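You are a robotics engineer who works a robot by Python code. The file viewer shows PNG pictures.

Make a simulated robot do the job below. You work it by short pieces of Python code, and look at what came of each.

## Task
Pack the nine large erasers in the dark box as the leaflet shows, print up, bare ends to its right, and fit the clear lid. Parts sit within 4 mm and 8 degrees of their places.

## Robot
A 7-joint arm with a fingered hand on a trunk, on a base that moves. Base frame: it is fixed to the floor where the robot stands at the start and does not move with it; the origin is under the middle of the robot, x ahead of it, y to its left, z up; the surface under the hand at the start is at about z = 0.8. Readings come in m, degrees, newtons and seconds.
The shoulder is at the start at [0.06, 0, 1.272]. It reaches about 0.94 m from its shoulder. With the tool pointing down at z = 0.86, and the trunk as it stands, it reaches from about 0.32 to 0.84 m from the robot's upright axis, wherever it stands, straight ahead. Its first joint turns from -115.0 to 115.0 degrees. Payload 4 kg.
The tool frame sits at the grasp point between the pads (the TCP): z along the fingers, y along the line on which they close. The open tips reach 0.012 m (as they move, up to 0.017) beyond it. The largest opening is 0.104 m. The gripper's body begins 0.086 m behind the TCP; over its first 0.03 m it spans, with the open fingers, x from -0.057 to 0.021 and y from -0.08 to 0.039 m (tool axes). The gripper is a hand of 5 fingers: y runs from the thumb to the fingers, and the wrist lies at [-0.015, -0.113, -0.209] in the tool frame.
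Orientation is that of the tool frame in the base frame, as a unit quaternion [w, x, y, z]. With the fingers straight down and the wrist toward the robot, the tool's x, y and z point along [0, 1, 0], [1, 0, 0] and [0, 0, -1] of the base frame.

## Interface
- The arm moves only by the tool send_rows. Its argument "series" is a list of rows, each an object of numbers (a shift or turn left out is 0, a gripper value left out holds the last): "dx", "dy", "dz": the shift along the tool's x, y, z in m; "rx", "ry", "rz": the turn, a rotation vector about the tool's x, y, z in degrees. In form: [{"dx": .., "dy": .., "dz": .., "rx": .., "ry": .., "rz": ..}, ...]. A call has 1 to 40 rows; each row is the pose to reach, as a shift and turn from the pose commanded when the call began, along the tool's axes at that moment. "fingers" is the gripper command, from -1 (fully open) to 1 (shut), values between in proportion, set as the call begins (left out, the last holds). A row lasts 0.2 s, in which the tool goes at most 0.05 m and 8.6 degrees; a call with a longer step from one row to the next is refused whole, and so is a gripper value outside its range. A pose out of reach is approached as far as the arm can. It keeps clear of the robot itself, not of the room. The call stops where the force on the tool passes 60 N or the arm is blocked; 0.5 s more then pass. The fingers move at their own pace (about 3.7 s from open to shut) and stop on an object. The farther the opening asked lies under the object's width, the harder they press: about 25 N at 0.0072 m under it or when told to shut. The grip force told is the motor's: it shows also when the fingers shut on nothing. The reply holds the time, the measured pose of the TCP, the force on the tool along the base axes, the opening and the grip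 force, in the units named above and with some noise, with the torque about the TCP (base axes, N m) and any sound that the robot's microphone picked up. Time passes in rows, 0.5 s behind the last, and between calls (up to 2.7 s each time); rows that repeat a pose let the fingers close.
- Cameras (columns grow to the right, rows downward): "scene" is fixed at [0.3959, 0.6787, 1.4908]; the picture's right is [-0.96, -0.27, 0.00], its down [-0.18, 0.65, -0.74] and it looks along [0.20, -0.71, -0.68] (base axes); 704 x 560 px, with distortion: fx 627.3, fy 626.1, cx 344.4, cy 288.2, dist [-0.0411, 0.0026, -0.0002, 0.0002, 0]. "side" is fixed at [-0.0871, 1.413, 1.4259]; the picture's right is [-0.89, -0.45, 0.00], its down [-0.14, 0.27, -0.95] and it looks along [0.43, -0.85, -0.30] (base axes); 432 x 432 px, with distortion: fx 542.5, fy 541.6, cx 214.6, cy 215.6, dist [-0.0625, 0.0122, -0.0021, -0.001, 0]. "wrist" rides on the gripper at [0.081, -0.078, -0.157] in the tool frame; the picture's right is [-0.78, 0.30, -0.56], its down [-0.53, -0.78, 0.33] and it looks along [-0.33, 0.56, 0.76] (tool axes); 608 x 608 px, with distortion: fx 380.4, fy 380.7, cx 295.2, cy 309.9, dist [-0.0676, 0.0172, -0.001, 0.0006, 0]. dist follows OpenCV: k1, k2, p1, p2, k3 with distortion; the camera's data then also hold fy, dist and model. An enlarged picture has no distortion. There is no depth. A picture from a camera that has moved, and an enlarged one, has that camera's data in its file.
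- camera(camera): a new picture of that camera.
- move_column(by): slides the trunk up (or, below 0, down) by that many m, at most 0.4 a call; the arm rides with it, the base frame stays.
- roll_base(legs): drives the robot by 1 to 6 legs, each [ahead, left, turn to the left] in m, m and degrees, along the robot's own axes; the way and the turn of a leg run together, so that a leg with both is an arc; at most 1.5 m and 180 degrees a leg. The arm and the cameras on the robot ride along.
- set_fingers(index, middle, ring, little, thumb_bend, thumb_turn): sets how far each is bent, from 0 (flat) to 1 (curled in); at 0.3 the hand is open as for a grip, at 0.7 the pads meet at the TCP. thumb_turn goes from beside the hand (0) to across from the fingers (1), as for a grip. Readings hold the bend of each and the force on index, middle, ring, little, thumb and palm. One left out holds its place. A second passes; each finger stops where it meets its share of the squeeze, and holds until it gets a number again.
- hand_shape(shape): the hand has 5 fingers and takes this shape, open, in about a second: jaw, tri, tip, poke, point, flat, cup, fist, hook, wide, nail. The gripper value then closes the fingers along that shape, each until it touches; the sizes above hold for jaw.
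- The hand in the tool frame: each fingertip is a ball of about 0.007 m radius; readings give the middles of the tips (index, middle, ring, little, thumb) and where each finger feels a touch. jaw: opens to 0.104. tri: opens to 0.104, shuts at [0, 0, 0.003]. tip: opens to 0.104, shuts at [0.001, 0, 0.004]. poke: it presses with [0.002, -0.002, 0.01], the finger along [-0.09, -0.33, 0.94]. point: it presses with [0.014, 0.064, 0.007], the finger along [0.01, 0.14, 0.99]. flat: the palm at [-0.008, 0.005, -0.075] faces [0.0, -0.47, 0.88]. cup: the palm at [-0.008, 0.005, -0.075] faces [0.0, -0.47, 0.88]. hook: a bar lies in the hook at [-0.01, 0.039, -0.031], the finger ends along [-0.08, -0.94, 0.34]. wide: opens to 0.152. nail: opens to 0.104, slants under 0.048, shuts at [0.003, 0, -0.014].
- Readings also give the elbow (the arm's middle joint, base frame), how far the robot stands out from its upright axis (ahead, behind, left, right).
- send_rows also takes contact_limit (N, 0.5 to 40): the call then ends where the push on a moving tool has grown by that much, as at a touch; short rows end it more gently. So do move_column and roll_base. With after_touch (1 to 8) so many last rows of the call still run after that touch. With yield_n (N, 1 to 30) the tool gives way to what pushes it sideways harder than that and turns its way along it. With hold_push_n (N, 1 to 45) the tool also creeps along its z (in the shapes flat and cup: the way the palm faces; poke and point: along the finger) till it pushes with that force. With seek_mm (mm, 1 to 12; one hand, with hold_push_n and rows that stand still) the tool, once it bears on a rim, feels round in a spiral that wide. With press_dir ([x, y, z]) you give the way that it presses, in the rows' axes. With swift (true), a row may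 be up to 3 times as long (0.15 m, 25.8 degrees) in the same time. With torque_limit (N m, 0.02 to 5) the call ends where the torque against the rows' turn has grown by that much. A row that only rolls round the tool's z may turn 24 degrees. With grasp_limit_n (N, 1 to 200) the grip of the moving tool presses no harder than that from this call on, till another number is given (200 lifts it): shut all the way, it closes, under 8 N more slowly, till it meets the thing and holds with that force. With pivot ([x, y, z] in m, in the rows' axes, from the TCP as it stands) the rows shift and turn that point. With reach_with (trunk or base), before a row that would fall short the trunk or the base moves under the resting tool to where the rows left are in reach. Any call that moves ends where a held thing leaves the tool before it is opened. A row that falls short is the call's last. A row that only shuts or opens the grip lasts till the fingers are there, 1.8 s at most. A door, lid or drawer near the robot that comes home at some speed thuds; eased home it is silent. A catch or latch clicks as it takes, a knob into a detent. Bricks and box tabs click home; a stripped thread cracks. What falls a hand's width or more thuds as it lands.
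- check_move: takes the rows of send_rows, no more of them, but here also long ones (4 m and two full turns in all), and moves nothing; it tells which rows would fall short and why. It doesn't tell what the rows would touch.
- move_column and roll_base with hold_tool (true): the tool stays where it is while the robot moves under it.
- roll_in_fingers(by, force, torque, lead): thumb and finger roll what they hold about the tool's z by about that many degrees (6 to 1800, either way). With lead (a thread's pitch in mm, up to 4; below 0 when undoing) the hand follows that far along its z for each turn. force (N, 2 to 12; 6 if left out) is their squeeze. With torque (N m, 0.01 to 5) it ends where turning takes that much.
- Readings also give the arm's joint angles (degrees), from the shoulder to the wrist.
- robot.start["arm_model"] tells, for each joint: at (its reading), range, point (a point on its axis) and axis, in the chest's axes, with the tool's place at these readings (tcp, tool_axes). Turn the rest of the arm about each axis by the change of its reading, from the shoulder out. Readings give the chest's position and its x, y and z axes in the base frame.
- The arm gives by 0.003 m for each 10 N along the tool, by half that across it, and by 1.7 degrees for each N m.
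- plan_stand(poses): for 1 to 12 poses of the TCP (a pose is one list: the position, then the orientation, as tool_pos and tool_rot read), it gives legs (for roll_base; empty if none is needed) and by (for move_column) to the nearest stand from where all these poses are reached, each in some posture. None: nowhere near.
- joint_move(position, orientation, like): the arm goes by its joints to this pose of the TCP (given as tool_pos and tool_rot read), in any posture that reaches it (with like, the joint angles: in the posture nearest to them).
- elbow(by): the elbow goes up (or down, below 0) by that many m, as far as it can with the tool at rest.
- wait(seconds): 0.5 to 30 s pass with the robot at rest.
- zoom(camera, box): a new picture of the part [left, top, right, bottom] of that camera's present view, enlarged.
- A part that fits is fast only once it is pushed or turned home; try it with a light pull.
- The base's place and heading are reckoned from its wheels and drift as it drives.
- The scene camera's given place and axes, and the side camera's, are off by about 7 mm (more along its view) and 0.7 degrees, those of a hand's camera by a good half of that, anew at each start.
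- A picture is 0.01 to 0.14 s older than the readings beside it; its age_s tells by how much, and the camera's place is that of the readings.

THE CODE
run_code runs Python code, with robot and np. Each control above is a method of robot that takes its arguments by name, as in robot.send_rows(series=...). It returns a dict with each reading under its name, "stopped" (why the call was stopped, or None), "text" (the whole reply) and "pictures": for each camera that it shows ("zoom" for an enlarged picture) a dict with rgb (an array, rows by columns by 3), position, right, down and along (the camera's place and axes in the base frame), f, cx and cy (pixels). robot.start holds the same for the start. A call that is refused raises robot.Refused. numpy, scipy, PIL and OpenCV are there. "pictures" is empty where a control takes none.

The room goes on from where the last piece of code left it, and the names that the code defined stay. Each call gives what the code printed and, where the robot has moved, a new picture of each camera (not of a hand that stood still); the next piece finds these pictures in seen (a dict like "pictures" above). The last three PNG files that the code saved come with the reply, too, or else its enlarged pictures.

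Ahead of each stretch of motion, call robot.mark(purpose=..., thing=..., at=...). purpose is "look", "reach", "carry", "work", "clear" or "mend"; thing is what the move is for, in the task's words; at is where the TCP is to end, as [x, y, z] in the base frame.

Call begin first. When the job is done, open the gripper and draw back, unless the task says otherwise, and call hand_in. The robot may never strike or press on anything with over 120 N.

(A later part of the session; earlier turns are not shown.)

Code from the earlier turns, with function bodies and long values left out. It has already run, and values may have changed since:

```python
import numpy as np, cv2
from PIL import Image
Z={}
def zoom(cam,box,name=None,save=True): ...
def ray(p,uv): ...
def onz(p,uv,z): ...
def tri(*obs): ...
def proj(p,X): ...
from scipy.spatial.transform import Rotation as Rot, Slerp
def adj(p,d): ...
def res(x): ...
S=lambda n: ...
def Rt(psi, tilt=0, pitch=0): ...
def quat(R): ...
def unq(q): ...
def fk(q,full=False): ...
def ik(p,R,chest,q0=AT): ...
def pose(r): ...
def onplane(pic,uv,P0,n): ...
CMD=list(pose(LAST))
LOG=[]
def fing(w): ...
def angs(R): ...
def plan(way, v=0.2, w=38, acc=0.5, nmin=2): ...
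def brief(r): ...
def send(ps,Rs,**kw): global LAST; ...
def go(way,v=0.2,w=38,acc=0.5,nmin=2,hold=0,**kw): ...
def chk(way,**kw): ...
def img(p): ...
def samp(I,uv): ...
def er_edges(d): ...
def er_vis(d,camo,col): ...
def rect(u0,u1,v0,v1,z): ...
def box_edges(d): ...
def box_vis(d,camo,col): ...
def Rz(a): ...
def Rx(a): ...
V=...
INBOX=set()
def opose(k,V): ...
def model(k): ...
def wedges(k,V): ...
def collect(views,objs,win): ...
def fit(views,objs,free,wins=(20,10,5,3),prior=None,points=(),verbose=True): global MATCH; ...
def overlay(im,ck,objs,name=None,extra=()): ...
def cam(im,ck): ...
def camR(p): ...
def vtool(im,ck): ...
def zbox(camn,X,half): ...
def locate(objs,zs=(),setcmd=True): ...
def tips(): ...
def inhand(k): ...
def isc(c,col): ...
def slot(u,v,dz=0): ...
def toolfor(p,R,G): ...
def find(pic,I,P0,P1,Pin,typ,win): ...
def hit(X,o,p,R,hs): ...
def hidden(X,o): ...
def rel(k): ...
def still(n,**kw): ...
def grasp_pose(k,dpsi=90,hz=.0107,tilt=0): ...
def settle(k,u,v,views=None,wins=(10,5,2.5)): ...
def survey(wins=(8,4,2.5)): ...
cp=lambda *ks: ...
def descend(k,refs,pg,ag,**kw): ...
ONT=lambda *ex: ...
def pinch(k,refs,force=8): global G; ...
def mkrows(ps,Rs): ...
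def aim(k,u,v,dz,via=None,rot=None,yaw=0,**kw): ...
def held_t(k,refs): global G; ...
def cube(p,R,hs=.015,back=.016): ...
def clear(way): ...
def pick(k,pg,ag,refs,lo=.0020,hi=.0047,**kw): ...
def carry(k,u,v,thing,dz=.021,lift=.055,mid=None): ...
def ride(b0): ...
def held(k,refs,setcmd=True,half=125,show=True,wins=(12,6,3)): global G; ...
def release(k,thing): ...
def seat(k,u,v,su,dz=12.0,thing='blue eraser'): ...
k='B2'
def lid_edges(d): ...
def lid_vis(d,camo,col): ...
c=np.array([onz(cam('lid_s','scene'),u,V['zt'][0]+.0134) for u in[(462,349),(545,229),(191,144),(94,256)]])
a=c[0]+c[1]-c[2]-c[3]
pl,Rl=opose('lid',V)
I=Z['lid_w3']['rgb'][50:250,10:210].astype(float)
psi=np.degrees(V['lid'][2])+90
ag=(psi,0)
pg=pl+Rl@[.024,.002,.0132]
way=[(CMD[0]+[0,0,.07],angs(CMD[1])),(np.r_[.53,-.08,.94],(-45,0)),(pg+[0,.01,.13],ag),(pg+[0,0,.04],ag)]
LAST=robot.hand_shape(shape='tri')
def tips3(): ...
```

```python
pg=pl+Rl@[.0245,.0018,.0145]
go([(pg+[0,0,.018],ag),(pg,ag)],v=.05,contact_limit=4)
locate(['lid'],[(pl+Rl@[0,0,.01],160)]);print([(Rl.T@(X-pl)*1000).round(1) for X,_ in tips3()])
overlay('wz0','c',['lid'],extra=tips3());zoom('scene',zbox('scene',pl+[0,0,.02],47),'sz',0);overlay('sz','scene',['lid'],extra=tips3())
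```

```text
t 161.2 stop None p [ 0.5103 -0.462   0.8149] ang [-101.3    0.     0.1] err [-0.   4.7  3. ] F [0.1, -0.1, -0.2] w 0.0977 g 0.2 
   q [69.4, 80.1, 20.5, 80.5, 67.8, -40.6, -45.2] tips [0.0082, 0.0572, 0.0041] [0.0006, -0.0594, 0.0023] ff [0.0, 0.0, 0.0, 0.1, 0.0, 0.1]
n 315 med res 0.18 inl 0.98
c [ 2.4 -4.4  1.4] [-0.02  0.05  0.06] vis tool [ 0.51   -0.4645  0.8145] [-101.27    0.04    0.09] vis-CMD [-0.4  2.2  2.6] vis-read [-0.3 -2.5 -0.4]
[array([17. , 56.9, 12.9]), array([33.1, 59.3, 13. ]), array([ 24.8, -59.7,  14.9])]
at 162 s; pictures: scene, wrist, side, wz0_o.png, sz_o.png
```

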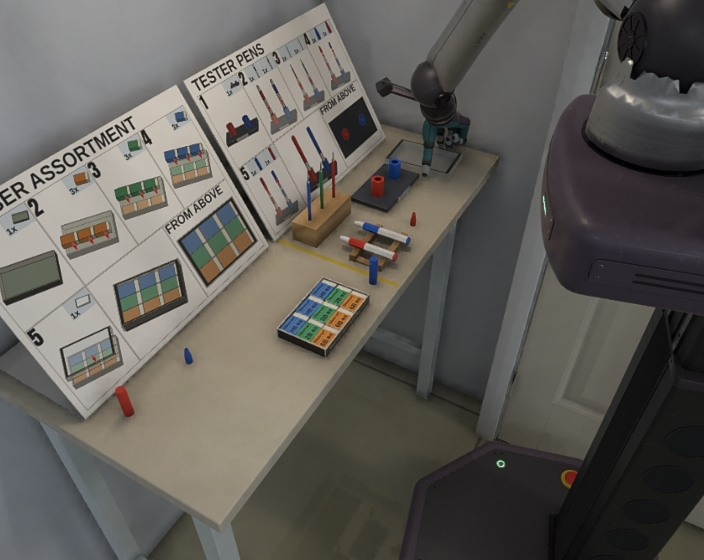

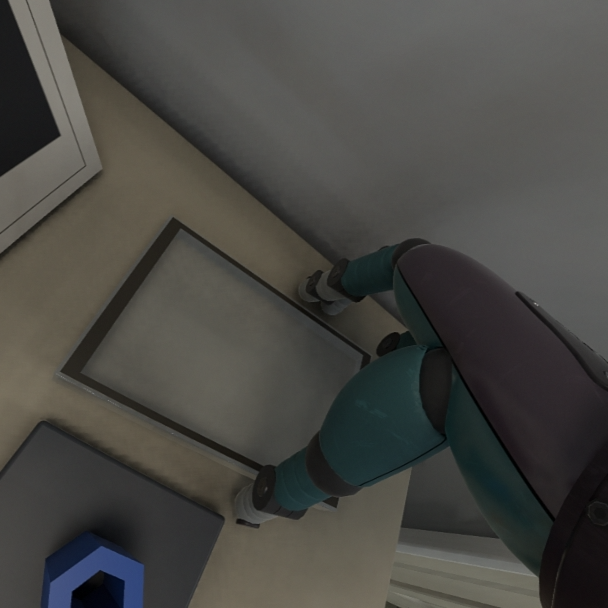

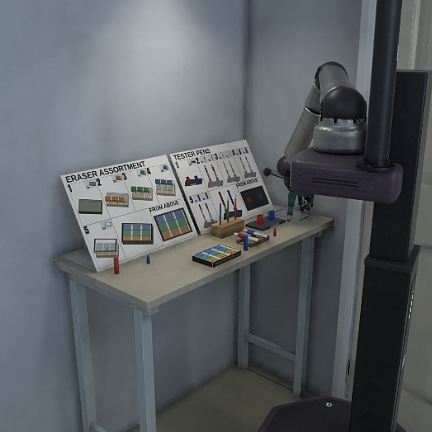

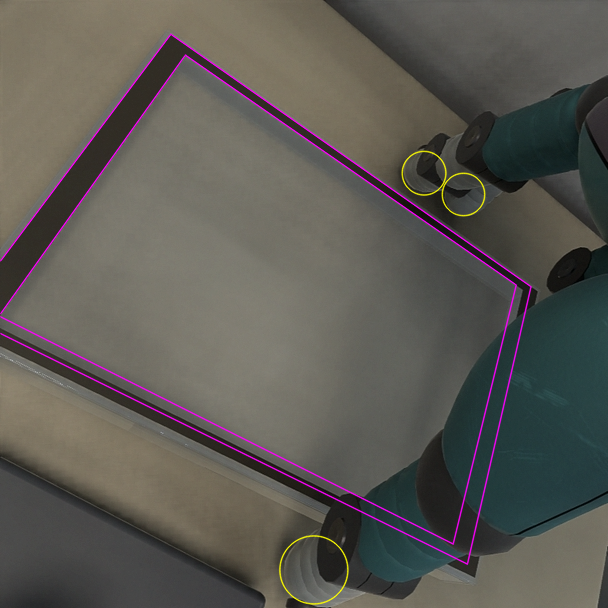

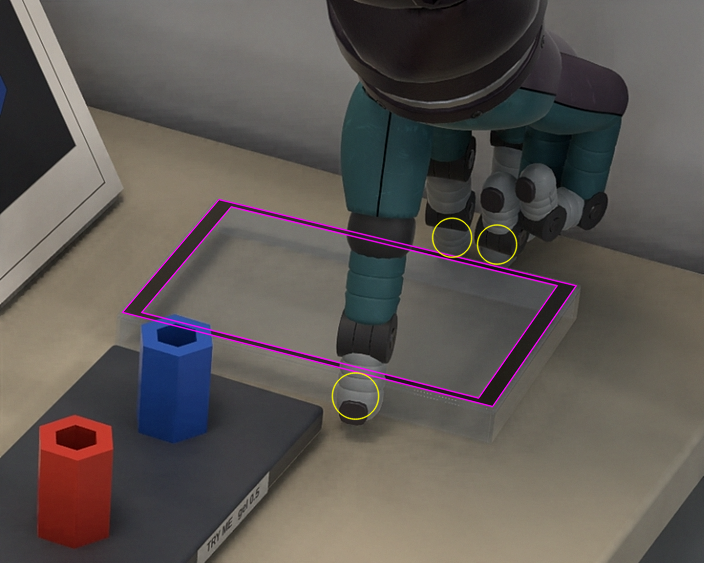

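```python
def locate(objs,zs=(),setcmd=True,init=None):
    Z['wcur']=robot.camera(camera='wrist')['pictures']['wrist'];V['c']=np.zeros(6) if init is None else np.array(init,float)
    fit([('wcur','c')],objs,['c'],wins=(10,5,2.5) if init is None else (5,2.5),prior=cp('c'),verbose=not zs)
    vs=[('wcur','c')]
    for i,(X,h) in enumerate(zs):zoom('wrist',zbox('wrist',X,h),'wz%d'%i,0);vs.append(('wz%d'%i,'c'))
    if zs:fit(vs,objs,['c'],wins=(5,2.5),prior=cp('c'))
    p,R=vtool('wcur','c');print('c',(V['c'][:3]*1000).round(1),np.degrees(V['c'][3:]).round(2),'vis tool',p,angs(R).round(2),'vis-CMD',((p-CMD[0])*1000).round(1),'vis-read',((p-LAST['tool_pos'])*1000).round(1))
    if setcmd:CMD[:]=p,R
    return vs
locate(['lid'],[(pl+Rl@[-.01,0,.01],170)],init=[.0025,-.0065,-.0017,0,0,0]);tp=[(Rl.T@(X-pl)*1000).round(1) for X,_ in tips3()];print(tp)
overlay('wz0','c',['lid'],extra=tips3(),name='before')
if tp[0][2]<11:
    r=still(3,fingers=1,grasp_limit_n=12);print(r['text'])
    old=cam('wcur','c');Z['wcur']=robot.camera(camera='wrist')['pictures']['wrist'];zoom('wrist',zbox('wrist',pl+Rl@[-.01,0,.01],170),'wz0',0)
    V['c']=np.r_[old['position']-Z['wcur']['position'],Rot.from_matrix(camR(old)@camR(Z['wcur']).T).as_rotvec()]
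    zoom('scene',zbox('scene',pl+[0,0,.02],47),'sz',0);V['lid']=np.r_[pl,Rot.from_matrix(Rl).as_rotvec()]
    fit([('wz0','c'),('sz','scene')],['lid'],['lid'],wins=(8,4,2.5));G=inhand('lid');overlay('wz0','c',['lid'],extra=tips3());overlay('sz','scene',['lid'],extra=tips3())
```

```text
n 460 med res 0.11 inl 1.0
c [ 2.  -7.3 -2.4] [-0.01  0.04  0.06] vis tool [ 0.5096 -0.4673  0.8107] [-101.27    0.03    0.1 ] vis-CMD [-0.4 -2.9 -3.8] vis-read [-0.7 -5.3 -4.2]
[array([16.8, 59.8,  9.1]), array([32.9, 62.2,  9.2]), array([ 24.6, -56.8,  11.1])]
t 167.1 stop None p [ 0.5103 -0.4623  0.8151] ang [-101.4   -0.1    0. ] err [0.7 5.  4.4] F [0.6, 0.1, 0.6] w 0.09 g 12.1 
   q [69.4, 80.1, 20.5, 80.5, 67.7, -40.6, -45.1] tips [0.0095, 0.0507, 0.0052] [0.0001, -0.0497, 0.0031] ff [3.3, 7.4, 0.0, 0.0, 10.5, 0.0]
t: 167.1
tool_pos: [0.5103, -0.4623, 0.8151]
tool_rot: [0.0, 0.995, -0.099, 0.001]
wrist_force: [0.6, 0.1, 0.6]
mean force: [0.09, 0.0, 0.06]
wrist_torque: [-0.03, 0.0, -0.02]
gripper_width: 0.09
grasp_force: 12.1
shape: tri
bend: [0.34, 0.37, 1.0, 1.0, 0.37, 0.98]
finger forces: [3.3, 7.4, 0.0, 0.0, 10.5, 0.0]
fingertips: [[0.0095, 0.0507, 0.0052], [-0.0085, 0.0483, 0.0044], [-0.0248, -0.0067, -0.0626], [-0.0356, -0.0069, -0.0677], [0.0001, -0.0497, 0.0031]]
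touch: [[0.0086, 0.0449, 0.0008], [-0.0088, 0.045, 0.0037], -, -, [-0.0001, -0.0448, 0.0018]]
joint angles: [69.4, 80.1, 20.5, 80.5, 67.7, -40.6, -45.1]
elbow: [0.3636, -0.2821, 1.3355]
joints allow a turn about the tool's z of: [100.0, -160.0]
trunk travel left (down, up): [-0.852, 0.138]
robot x, y, heading: [0.183, 0.0379, 0.2]
stands out: [0.395, 0.276, 0.276, 0.573]
chest position: [0.1842, 0.0395, 1.2723]
chest axes: [[1.0, -0.0025, -0.0009], [0.0025, 1.0, 0.0012], [0.0009, -0.0012, 1.0]]
n 505 med res 0.19 inl 1.0
tips in obj [array([15.9, 50.5,  8. ]), array([ 25.3, -49.9,   9.8])] obj [ 0.5345 -0.4724  0.7977] [168.8   0.   -0.3]
at 167 s; pictures: scene, wrist, side, before.png, wz0_o.png, sz_o.png
```

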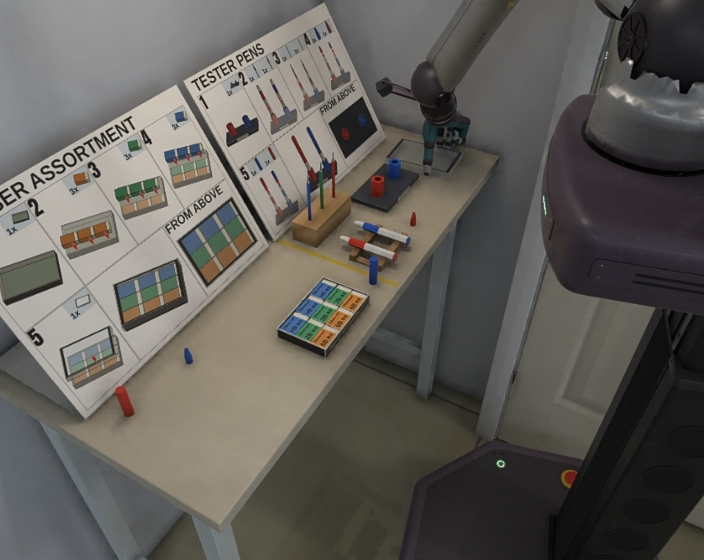

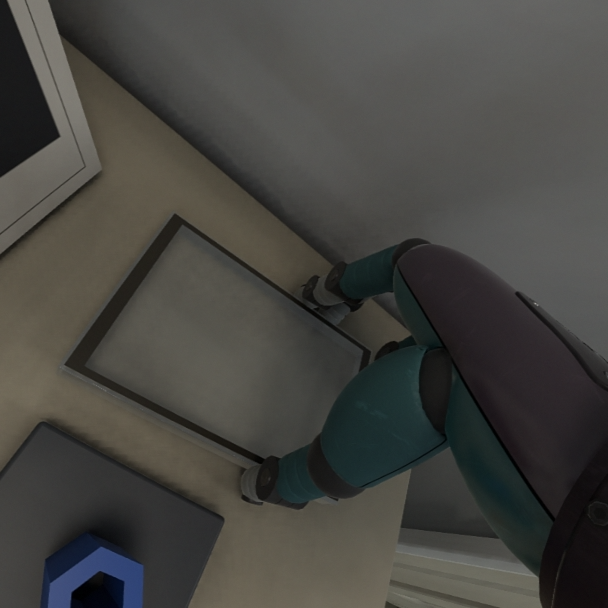

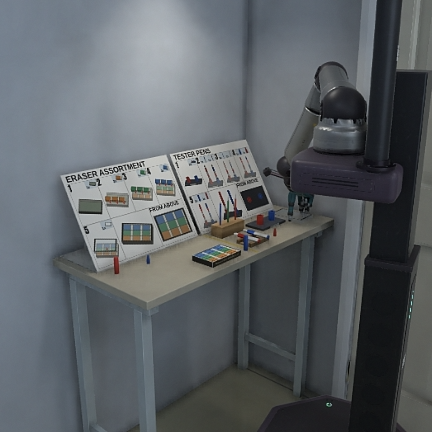

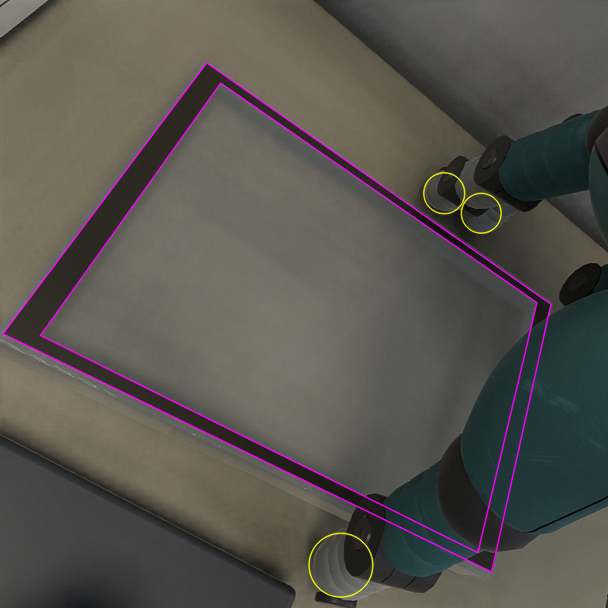

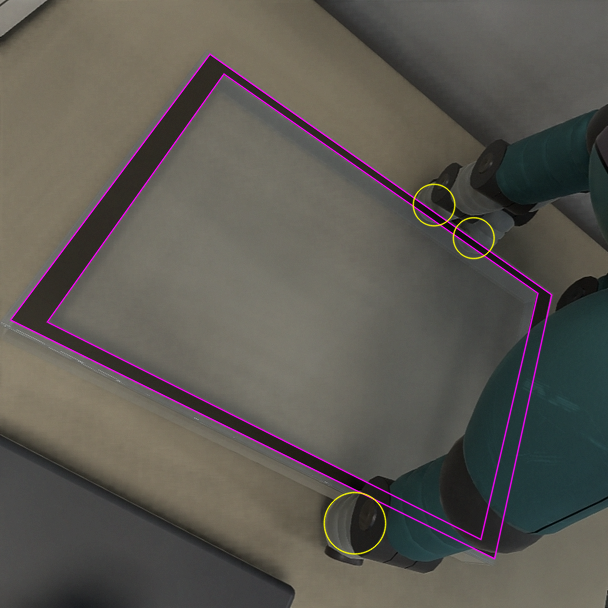

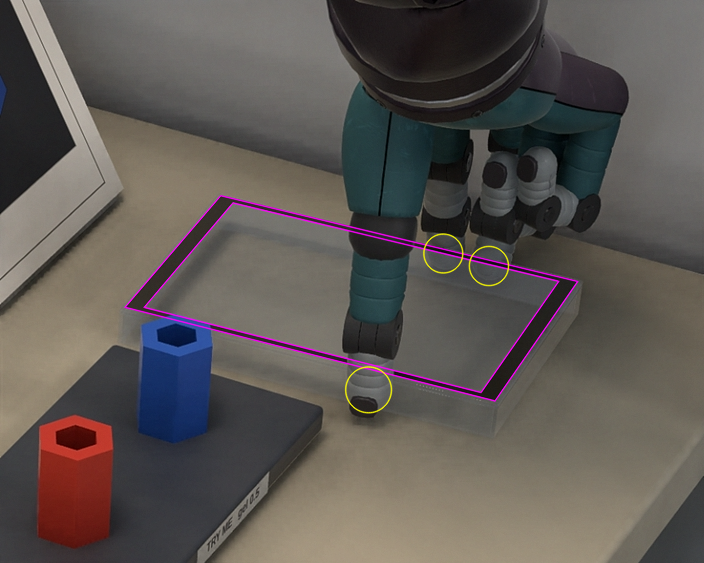

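```python
def lidtool(u,v,h,yaw=0,rx=0,ry=0):
    pb,Rb=opose('box',V);return toolfor(pb+Rb@[u/1000,v/1000,V['bd'][2]+h/1000],Rb@Rot.from_euler('ZYX',[yaw,ry,rx],degrees=True).as_matrix(),G)
pq,aq=lidtool(0,0,14);print(pq,aq)
robot.mark(purpose='carry',thing='clear lid',at=list(map(float,pq-[0,0,.026])))
go([(CMD[0]+[0,0,.06],angs(CMD[1]))],v=.1)
Z['wcur']=robot.camera(camera='wrist')['pictures']['wrist'];p,R=vtool('wcur','c');V['lid']=np.r_[p+R@G[0],Rot.from_matrix(R@G[1]).as_rotvec()]
G0=G;s=fit([('wcur','c')],['lid'],['lid'],wins=(5,2.5));G=inhand('lid');n=sum(len(m[3]) for m in MATCH)
dang=np.degrees(Rot.from_matrix(G0[1].T@G[1]).magnitude());print(dang,n)
if dang<3 and n>90:
    pq,aq=lidtool(0,0,14)
    way=[(CMD[0]+[0,.01,.07],(-99,0)),(np.r_[.49,-.16,.94],(-45,0)),(pq+[0,0,.09],aq),(pq,aq)];chk(way)
    go(way,v=.2)
```

```text
[0.5972 0.003  0.8425] [-14.5798   0.0676  -0.1747]
t 168.7 stop None p [ 0.5096 -0.4625  0.8752] ang [-101.4   -0.1    0. ] err [0.  4.8 4.5] F [0.2, 0.8, -0.1] w 0.0896 g 11.7 
   q [71.3, 71.6, 22.9, 86.5, 72.5, -41.7, -50.0] tips [0.0095, 0.0507, 0.0052] [0.0001, -0.0497, 0.0031] ff [2.9, 7.6, 0.1, 0.0, 10.6, 0.0]
n 183 med res 0.07 inl 0.99
tips in obj [array([16. , 50.4,  9.6]), array([ 25.2, -50. ,  10.8])] obj [ 0.5329 -0.4746  0.8565] [169.   -4.1  -0.3]
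4.175299030985538 183
at 169 s; pictures: scene, wrist, side
```

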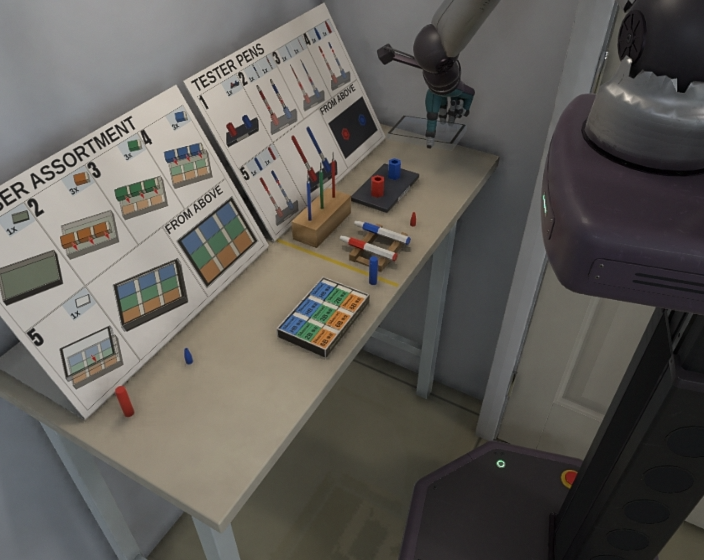

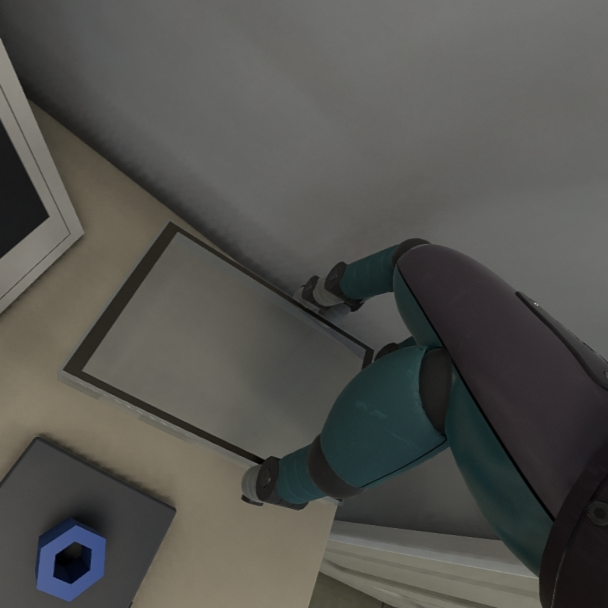

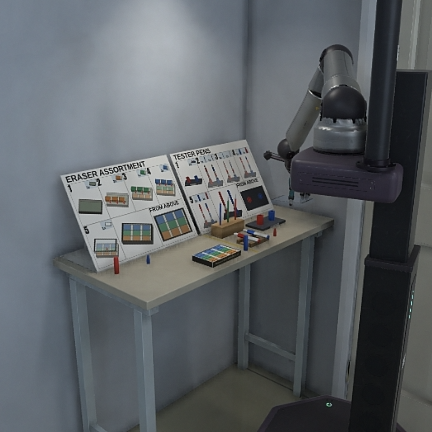

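```python
def lidnow():
    global G
    Z['wcur']=robot.camera(camera='wrist')['pictures']['wrist'];p,R=vtool('wcur','c');V['lid']=np.r_[p+R@G[0],Rot.from_matrix(R@G[1]).as_rotvec()]
    fit([('wcur','c')],['lid'],['lid'],wins=(5,2.5));G=inhand('lid')
lidnow();r=robot.wait(seconds=1);print(r['t'],r['finger forces'],r.get('touch'));lidnow();overlay('wcur','c',['lid'])
```

```text
n 183 med res 0.07 inl 0.99
tips in obj [array([16. , 50.4,  9.6]), array([ 25.2, -50. ,  10.9])] obj [ 0.5329 -0.4747  0.8564] [168.9  -4.2  -0.2]
169.7 [3.1, 7.6, 0.1, 0.0, 10.6, 0.0] [[0.0091, 0.0453, 0.0022], [-0.0089, 0.045, 0.0041], None, None, [-0.0006, -0.0459, 0.0026]]
n 183 med res 0.06 inl 0.99
tips in obj [array([16. , 50.4,  9.6]), array([ 25.2, -50. ,  10.9])] obj [ 0.533  -0.4746  0.8566] [169.   -4.2  -0.2]
at 170 s; pictures: scene, wrist, side, wcur_o.png
```

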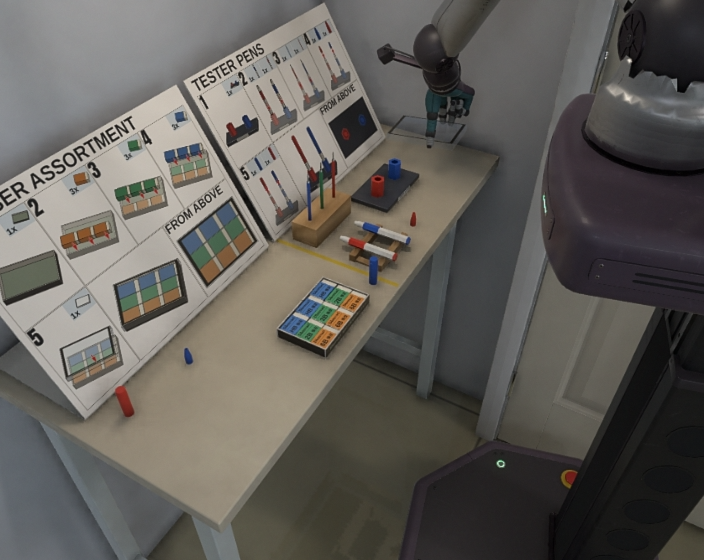

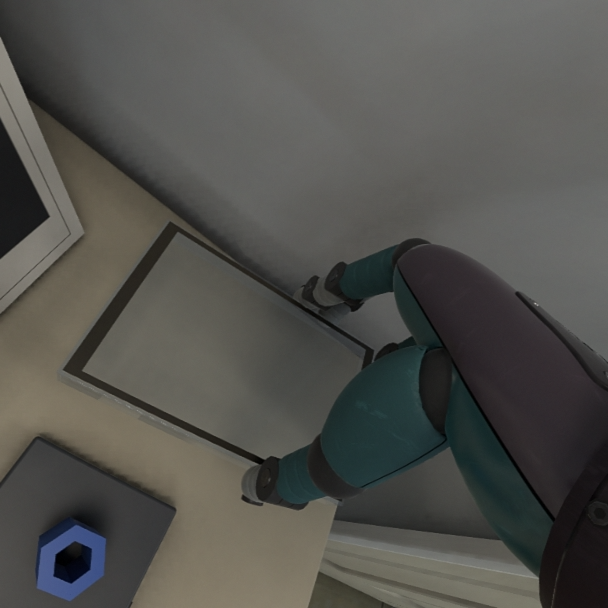

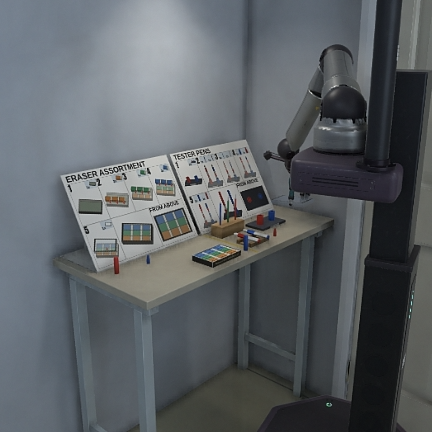

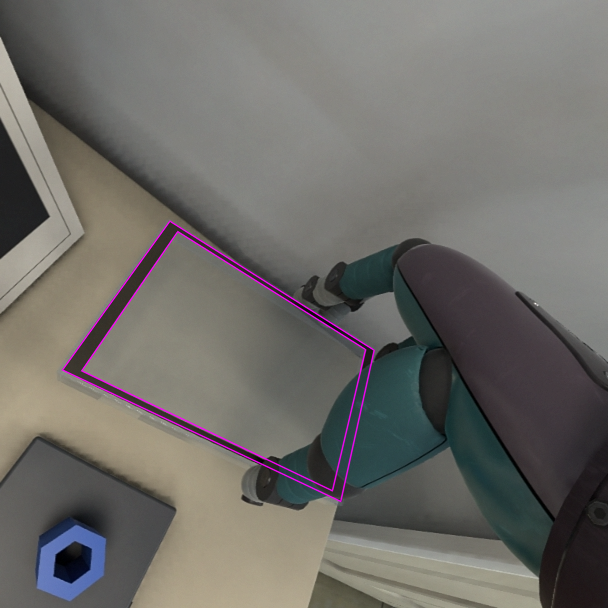

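```python
pq,aq=lidtool(0,0,16);print(pq,aq)
way=[(CMD[0]+[0,.01,.07],(-99,-2)),(np.r_[.49,-.16,.945],(-45,aq[1])),(pq+[0,0,.09],aq),(pq,aq)];chk(way)
go(way,v=.18,acc=.7)
```

```text
[0.597  0.0027 0.8456] [-14.714   -4.1448  -0.0498]
18 every row is in reach
fingertips at the last pose, as now bent (base frame): [[0.648, -0.001, 0.845], [0.642, -0.018, 0.845], [0.584, -0.025, 0.913], [0.58, -0.036, 0.917], [0.548, 0.016, 0.846]]
t 174.6 stop None p [0.5952 0.0035 0.8502] ang [-14.7  -4.1  -0.1] err [-1.8  0.8  4.6] F [0.0, 0.3, -0.1] w 0.0881 g 11.8 
   q [49.9, 81.9, 33.1, 125.6, 9.1, -56.2, -44.5] tips [0.008, 0.0519, 0.0061] [0.0001, -0.0497, 0.0031] ff [2.9, 7.1, 0.0, 0.0, 9.9, 0.1]
at 175 s; pictures: scene, wrist, side
```

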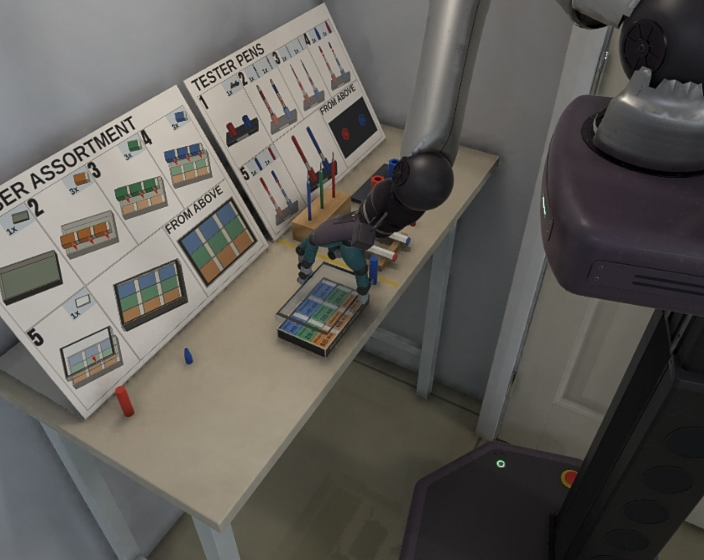

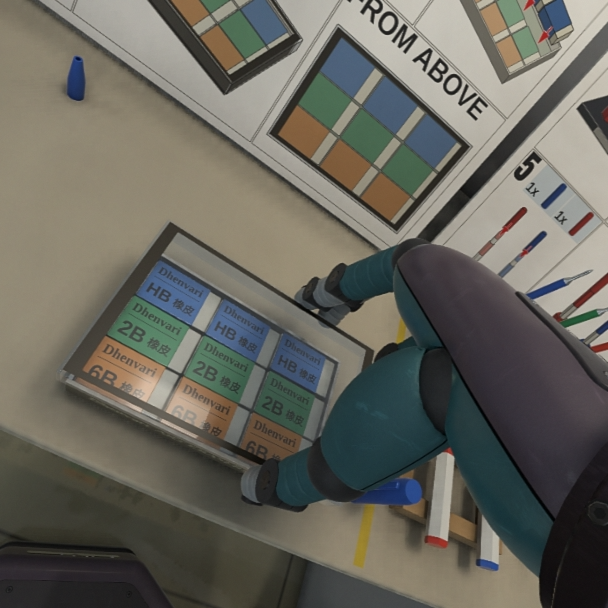

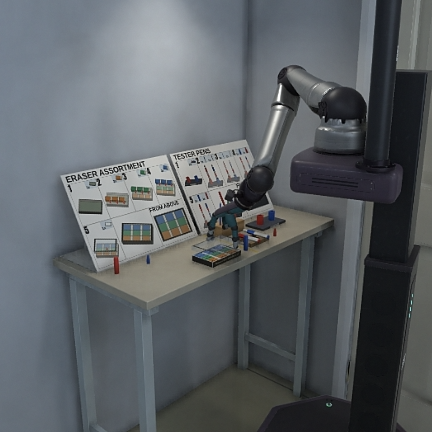

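```python
def isc(c,col):
    r,g,b=c[...,0]+1,c[...,1]+1,c[...,2]+1
    if col=='O':return (r>1.18*g)&(g>1.22*b)&(r>30)
    if col=='G':return (g>1.15*r)&(g>1.15*b)&(g>22)
    if col=='B':return (b>1.25*r)&(b>1.13*g)&(b>30)
REF=['box']+sorted(INBOX)
def lidrel():
    pb,Rb=opose('box',V);a,b=opose('lid',V);t=(Rb.T@(a-pb)-[0,0,V['bd'][2]])*1000;M=Rb.T@b
    return t,Rot.from_matrix(M).as_euler('ZYX',degrees=True),np.array([t+M@c-c for c in np.array([[-67,-43,0],[67,-43,0],[67,43,0],[-67,43,0.]])])
def lidheld(init,boxfit=True,inh=True):
    global G
    pb,Rb=opose('box',V);zoom('scene',zbox('scene',pb+[0,0,.025],52),'sz',0);b0=V['box'].copy()
    if boxfit:
        lp={j:(Rz(np.degrees(b0[2]))[:2,:2].T@(V[j][:2]-b0[:2]),V[j][2]-b0[2]) for j in INBOX}
        pr=lambda U:np.concatenate([np.r_[(U['box'][:2]+Rz(np.degrees(U['box'][2]))[:2,:2]@lp[j][0]-U[j][:2])/2e-5,(U[j][2]-U['box'][2]-lp[j][1])/1e-3] for j in INBOX])
        fit([('sz','scene')],REF,REF,wins=(4,2),prior=pr);print('box moved',((V['box']-b0)*[1000,1000,57.3]).round(2))
    vs=locate(REF,[(pb+Rb@[-.01,-.005,.025],160)],init=init)
    if inh:p,R=vtool('wcur','c');V['lid']=np.r_[p+R@G[0],Rot.from_matrix(R@G[1]).as_rotvec()]
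    fit(vs[1:],['lid'],['lid'],wins=(7,3),verbose=False)
    fit(vs[1:]+[('sz','scene')],['lid'],['lid'],wins=(3,2));G=inhand('lid');t,e,c=lidrel();print('lid',t.round(2),'yaw,ry,rx',e.round(2),'\ncorners FL FR BR BL\n',c.round(2))
    overlay('wz0','c',['lid','box']);overlay('sz','scene',['lid','box'])
lidheld([-.0005,.0018,-.0028,-.002,0,0],boxfit=False)
```

```text
n 794 med res 0.23 inl 0.94
c [ 0.1  1.6 -2.7] [-0.1   0.04  0.02] vis tool [0.5952 0.0024 0.8465] [-14.7   -4.06  -0.23] vis-CMD [-1.8 -0.4  0.9] vis-read [-0.  -1.1 -3.7]
n 546 med res 0.11 inl 0.99
tips in obj [array([17. , 52.1,  8.5]), array([ 25.2, -49.6,   9.5])] obj [0.6014 0.027  0.8331] [-104.7   -0.3   -0.6]
lid [ 1.09 -2.14 17.56] yaw,ry,rx [-0.19 -0.34 -0.56] 
corners FL FR BR BL
 [[ 0.94 -1.92 17.58]
 [ 0.94 -2.36 18.37]
 [ 1.23 -2.37 17.53]
 [ 1.23 -1.92 16.74]]
at 175 s; pictures: wz0_o.png, sz_o.png
```

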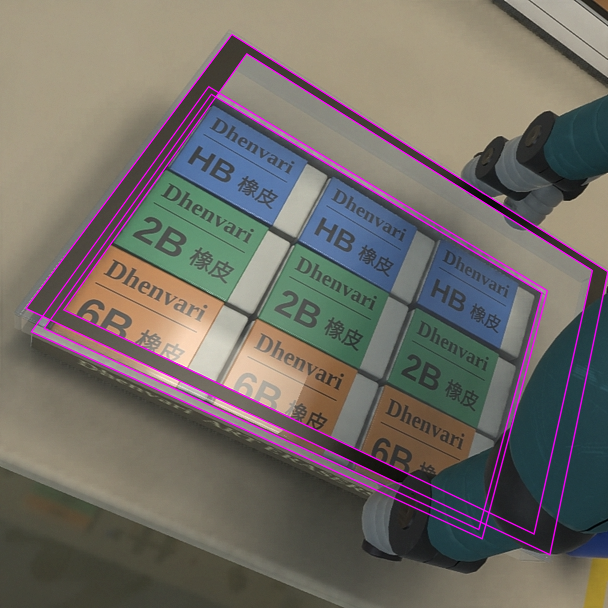

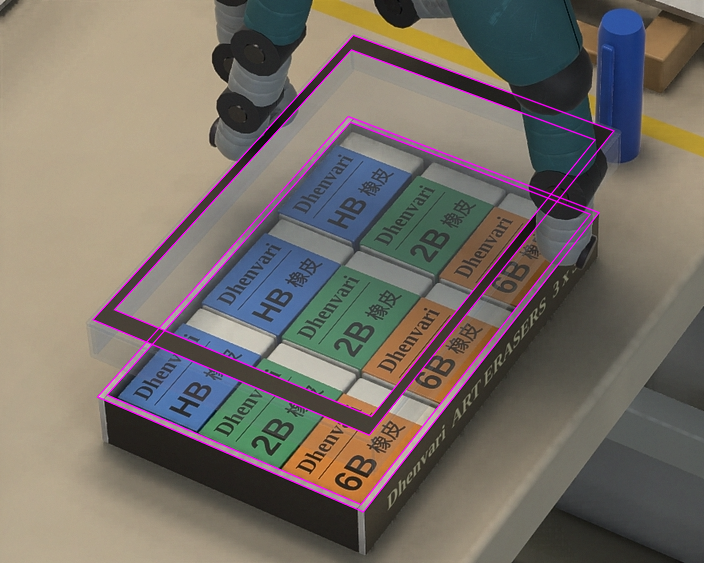

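```python
pq,aq=lidtool(0,0,2.0)
go([(pq,aq)],v=.025,contact_limit=3)
lidheld(V['c'],boxfit=False)
```

```text
t 176.1 stop None p [0.598  0.0032 0.8336] ang [-14.6  -4.5  -0.6] err [0.6 0.4 2.8] F [-0.1, 0.0, 0.2] w 0.089 g 12.2 
   q [49.5, 84.6, 32.0, 123.3, 6.9, -56.6, -43.8] tips [0.0085, 0.0508, 0.0054] [-0.0014, -0.0498, 0.0026] ff [3.1, 7.3, 0.0, 0.1, 10.6, 0.1]
n 708 med res 0.21 inl 0.92
c [-0.   1.4 -1.4] [-0.07  0.   -0.03] vis tool [0.5972 0.0033 0.8307] [-14.71  -4.31  -0.41] vis-CMD [-0.3  0.5 -0.1] vis-read [-0.8  0.1 -2.9]
n 550 med res 0.09 inl 0.99
tips in obj [array([16.8, 51. ,  9.3]), array([ 25.7, -49.7,  10.2])] obj [0.6031 0.0276 0.817 ] [-104.1   -0.4   -0.2]
lid [ 0.08 -0.64  1.55] yaw,ry,rx [ 0.46 -0.4  -0.22] 
corners FL FR BR BL
 [[ 0.44 -1.18  1.25]
 [ 0.43 -0.09  2.17]
 [-0.27 -0.09  1.85]
 [-0.26 -1.18  0.92]]
at 176 s; pictures: scene, wrist, side, wz0_o.png, sz_o.png
```

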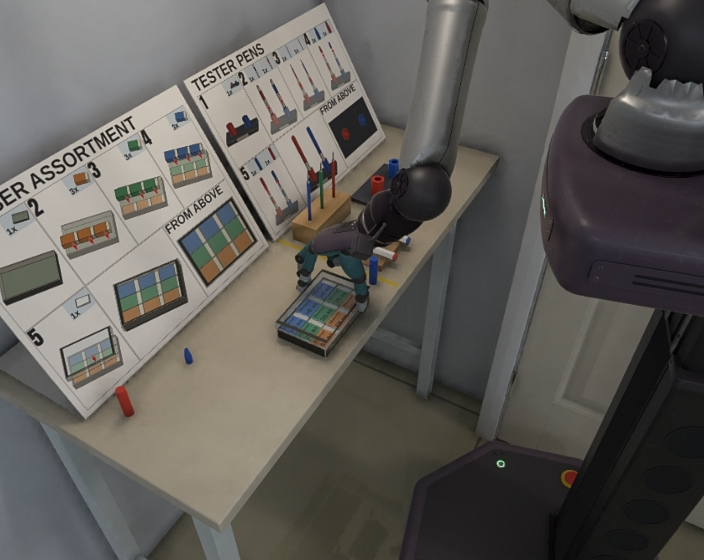

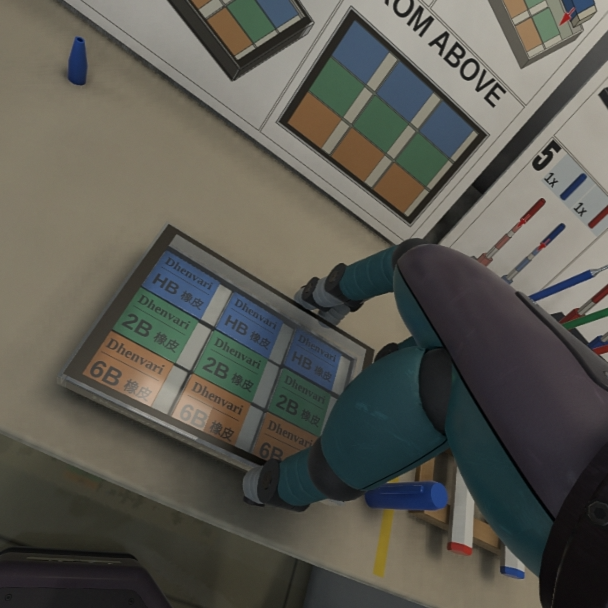

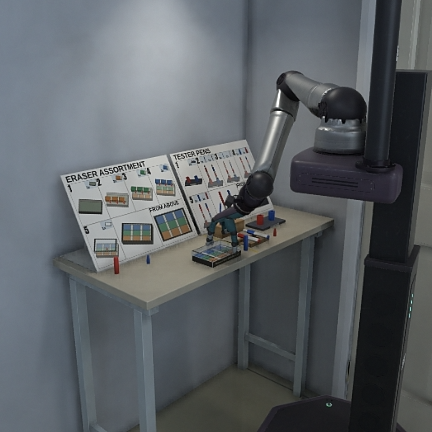

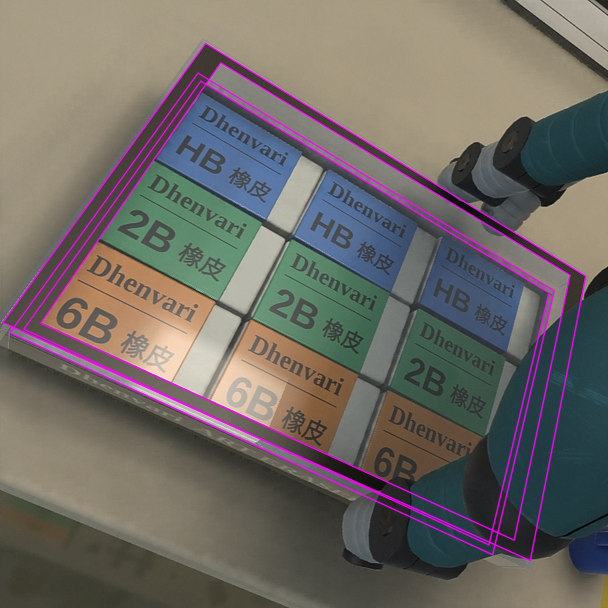

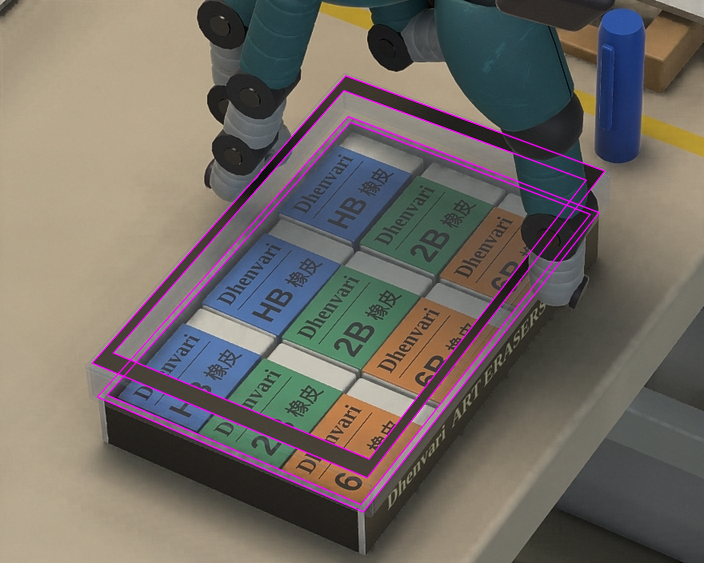

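```python
r=go([lidtool(0,0,1.3,ry=-.3,rx=-.2),lidtool(0,0,-4,ry=-.3,rx=-.2)],v=.008,contact_limit=4);print(r['text'])
lidheld(V['c'])
```

```text
t 178.0 stop None p [0.5998 0.0036 0.8287] ang [-14.8  -4.4  -0.7] err [2.2 0.3 3.6] F [0.3, 0.6, -0.7] w 0.0894 g 11.9 
   q [49.3, 85.3, 31.6, 122.6, 6.4, -56.5, -43.6] tips [0.0085, 0.0508, 0.0054] [0.0002, -0.0493, 0.003] ff [3.5, 6.9, 0.0, 0.0, 10.3, 0.0]
t: 178.0
tool_pos: [0.5998, 0.0036, 0.8287]
tool_rot: [-0.019, 0.792, 0.61, 0.034]
wrist_force: [0.3, 0.6, -0.7]
wrist_torque: [-0.03, 0.01, 0.02]
gripper_width: 0.0894
grasp_force: 11.9
shape: tri
bend: [0.34, 0.38, 1.0, 1.0, 0.37, 0.98]
finger forces: [3.5, 6.9, 0.0, 0.0, 10.3, 0.0]
fingertips: [[0.0085, 0.0508, 0.0054], [-0.0085, 0.0483, 0.0044], [-0.025, -0.0045, -0.0656], [-0.0376, -0.0059, -0.0705], [0.0002, -0.0493, 0.003]]
touch: [[0.0088, 0.0439, 0.0018], [-0.0095, 0.0445, 0.0043], -, -, [0.0, -0.045, 0.0021]]
joint angles: [49.3, 85.3, 31.6, 122.6, 6.4, -56.5, -43.6]
elbow: [0.472, -0.225, 1.3018]
joints allow a turn about the tool's z of: [100.0, -250.0]
trunk travel left (down, up): [-0.852, 0.138]
robot x, y, heading: [0.183, 0.038, 0.2]
stands out: [0.487, 0.276, 0.276, 0.349]
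chest position: [0.1839, 0.0398, 1.2716]
chest axes: [[1.0, -0.0025, -0.0013], [0.0025, 1.0, 0.0002], [0.0013, -0.0002, 1.0]]
n 461 med res 0.13 inl 1.0
box moved [-0.03 -0.03 -0.01]
n 690 med res 0.24 inl 0.92
c [ 0.1  1.9 -1.3] [-0.02  0.04  0.05] vis tool [0.5979 0.0028 0.826 ] [-14.71  -4.32  -0.45] vis-CMD [ 0.3 -0.5  0.9] vis-read [-1.9 -0.8 -2.7]
n 553 med res 0.08 inl 0.98
tips in obj [array([16.8, 50.9,  9.7]), array([ 25.1, -49.2,  10. ])] obj [0.6042 0.0275 0.8121] [-104.6   -0.6   -0.3]
lid [-0.12  0.51 -3.43] yaw,ry,rx [-0.08 -0.63 -0.32] 
corners FL FR BR BL
 [[-0.18  0.6  -3.93]
 [-0.19  0.42 -2.45]
 [-0.06  0.42 -2.93]
 [-0.06  0.6  -4.41]]
at 178 s; pictures: scene, wrist, side, wz0_o.png, sz_o.png
```

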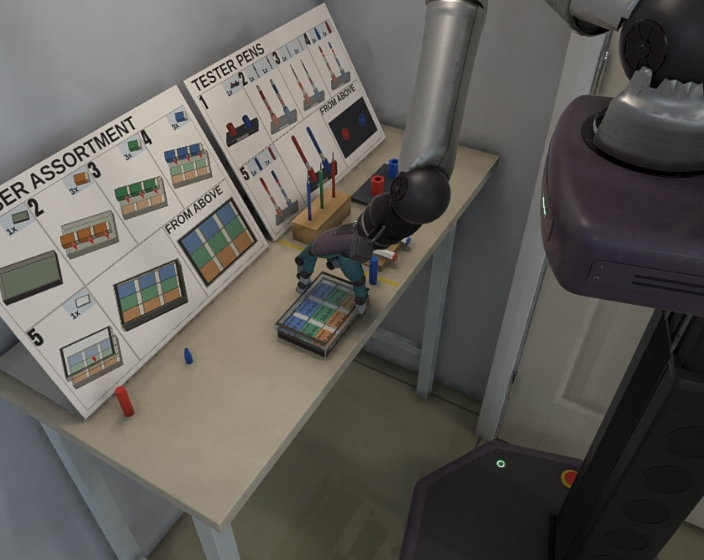

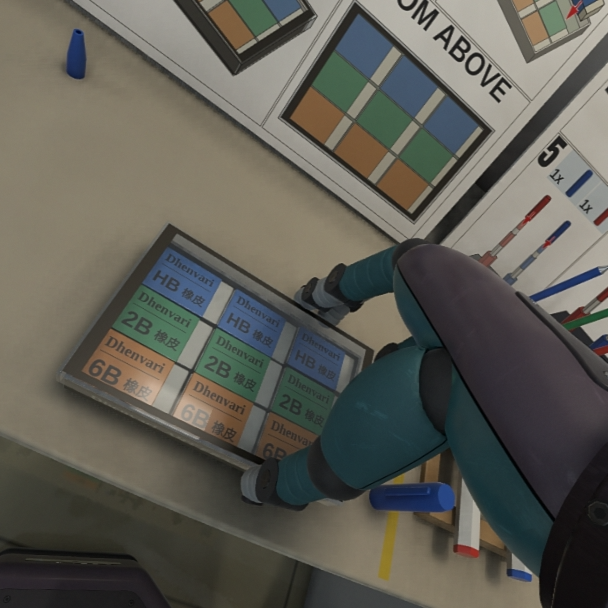

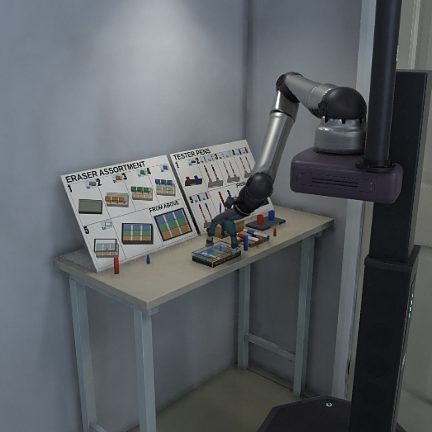

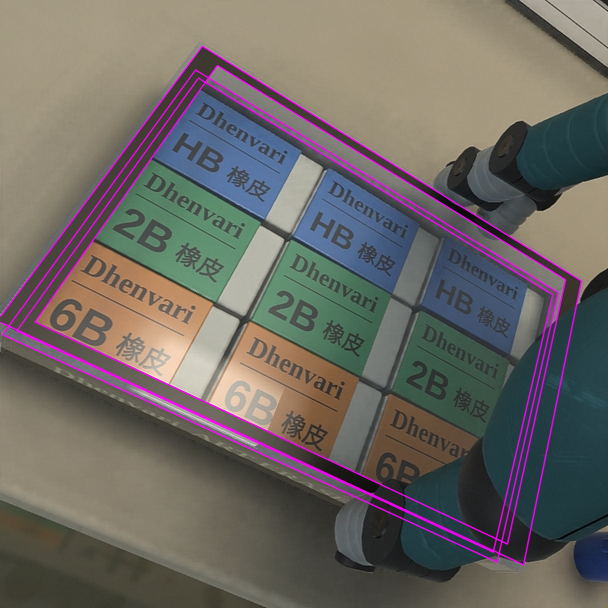

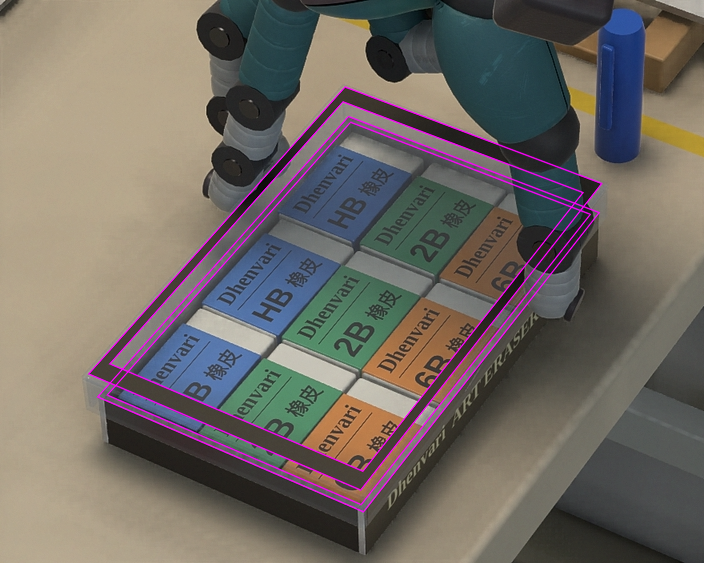

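```python
robot.mark(purpose='work',thing='clear lid',at=list(map(float,CMD[0]-[0,0,.009])))
pb,Rb=opose('box',V)
r=go([(CMD[0]+Rb@[0,-.0005,-.0125],angs(CMD[1]))],v=.008,contact_limit=8)
if not r['stopped']:print(r['text'])
lidheld(V['c'])
```

```text
t: 180.8
tool_pos: [0.5993, 0.0029, 0.8198]
tool_rot: [-0.018, 0.791, 0.611, 0.036]
wrist_force: [-1.1, 1.0, 2.8]
wrist_torque: [-0.02, 0.0, 0.06]
gripper_width: 0.0887
grasp_force: 12.2
shape: tri
bend: [0.34, 0.38, 1.0, 1.0, 0.37, 0.98]
finger forces: [3.2, 6.8, 0.0, 0.0, 10.4, 0.0]
fingertips: [[0.0085, 0.0508, 0.0054], [-0.0085, 0.0483, 0.0044], [-0.025, -0.0045, -0.0656], [-0.0376, -0.0059, -0.0705], [-0.0003, -0.0506, 0.0035]]
touch: [[0.0091, 0.044, 0.0023], [-0.0088, 0.0443, 0.0033], -, -, [-0.0002, -0.0447, 0.0009]]
joint angles: [49.0, 86.8, 30.9, 121.4, 5.0, -56.8, -43.0]
elbow: [0.4697, -0.2245, 1.2929]
joints allow a turn about the tool's z of: [90.0, -250.0]
trunk travel left (down, up): [-0.852, 0.138]
robot x, y, heading: [0.183, 0.038, 0.2]
stands out: [0.487, 0.276, 0.276, 0.348]
chest position: [0.1837, 0.0399, 1.2716]
chest axes: [[1.0, -0.0025, -0.001], [0.0025, 1.0, 0.0002], [0.001, -0.0002, 1.0]]
stopped in row 11: the force on the tool changed by as much as was asked; the commanded pose now lies on the row's line, as far along as the tool got
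t 180.8 stop stopped in row 11: the force on the tool changed by as much as was asked; the commanded pose now lies on the row's line, as far along as the tool got p [0.5993 0.0029 0.8198] ang [-14.6  -4.5  -0.9] err [0. 0. 0.] F [-1.1, 1.0, 2.8] w 0.0887 g 12.2 
   q [49.0, 86.8, 30.9, 121.4, 5.0, -56.8, -43.0] tips [0.0085, 0.0508, 0.0054] [-0.0003, -0.0506, 0.0035] ff [3.2, 6.8, 0.0, 0.0, 10.4, 0.0]
n 403 med res 0.31 inl 0.99
box moved [ 0.07 -0.03  0.1 ]
n 613 med res 0.21 inl 0.92
c [-0.4  1.7 -3. ] [-0.11  0.04  0.11] vis tool [0.5985 0.0027 0.8167] [-14.63  -4.4   -0.84] vis-CMD [-0.8 -0.2 -3.1] vis-read [-0.8 -0.2 -3.1]
n 553 med res 0.17 inl 0.97
tips in obj [array([16.9, 51.2,  8.8]), array([ 25.5, -50.2,   8.7])] obj [0.6046 0.0276 0.8038] [-104.5    0.1    0.1]
lid [ -0.3    0.77 -11.69] yaw,ry,rx [-0.02  0.07  0.05] 
corners FL FR BR BL
 [[ -0.31   0.8  -11.65]
 [ -0.31   0.75 -11.81]
 [ -0.28   0.75 -11.73]
 [ -0.28   0.8  -11.58]]
at 181 s; pictures: scene, wrist, side, wz0_o.png, sz_o.png
```

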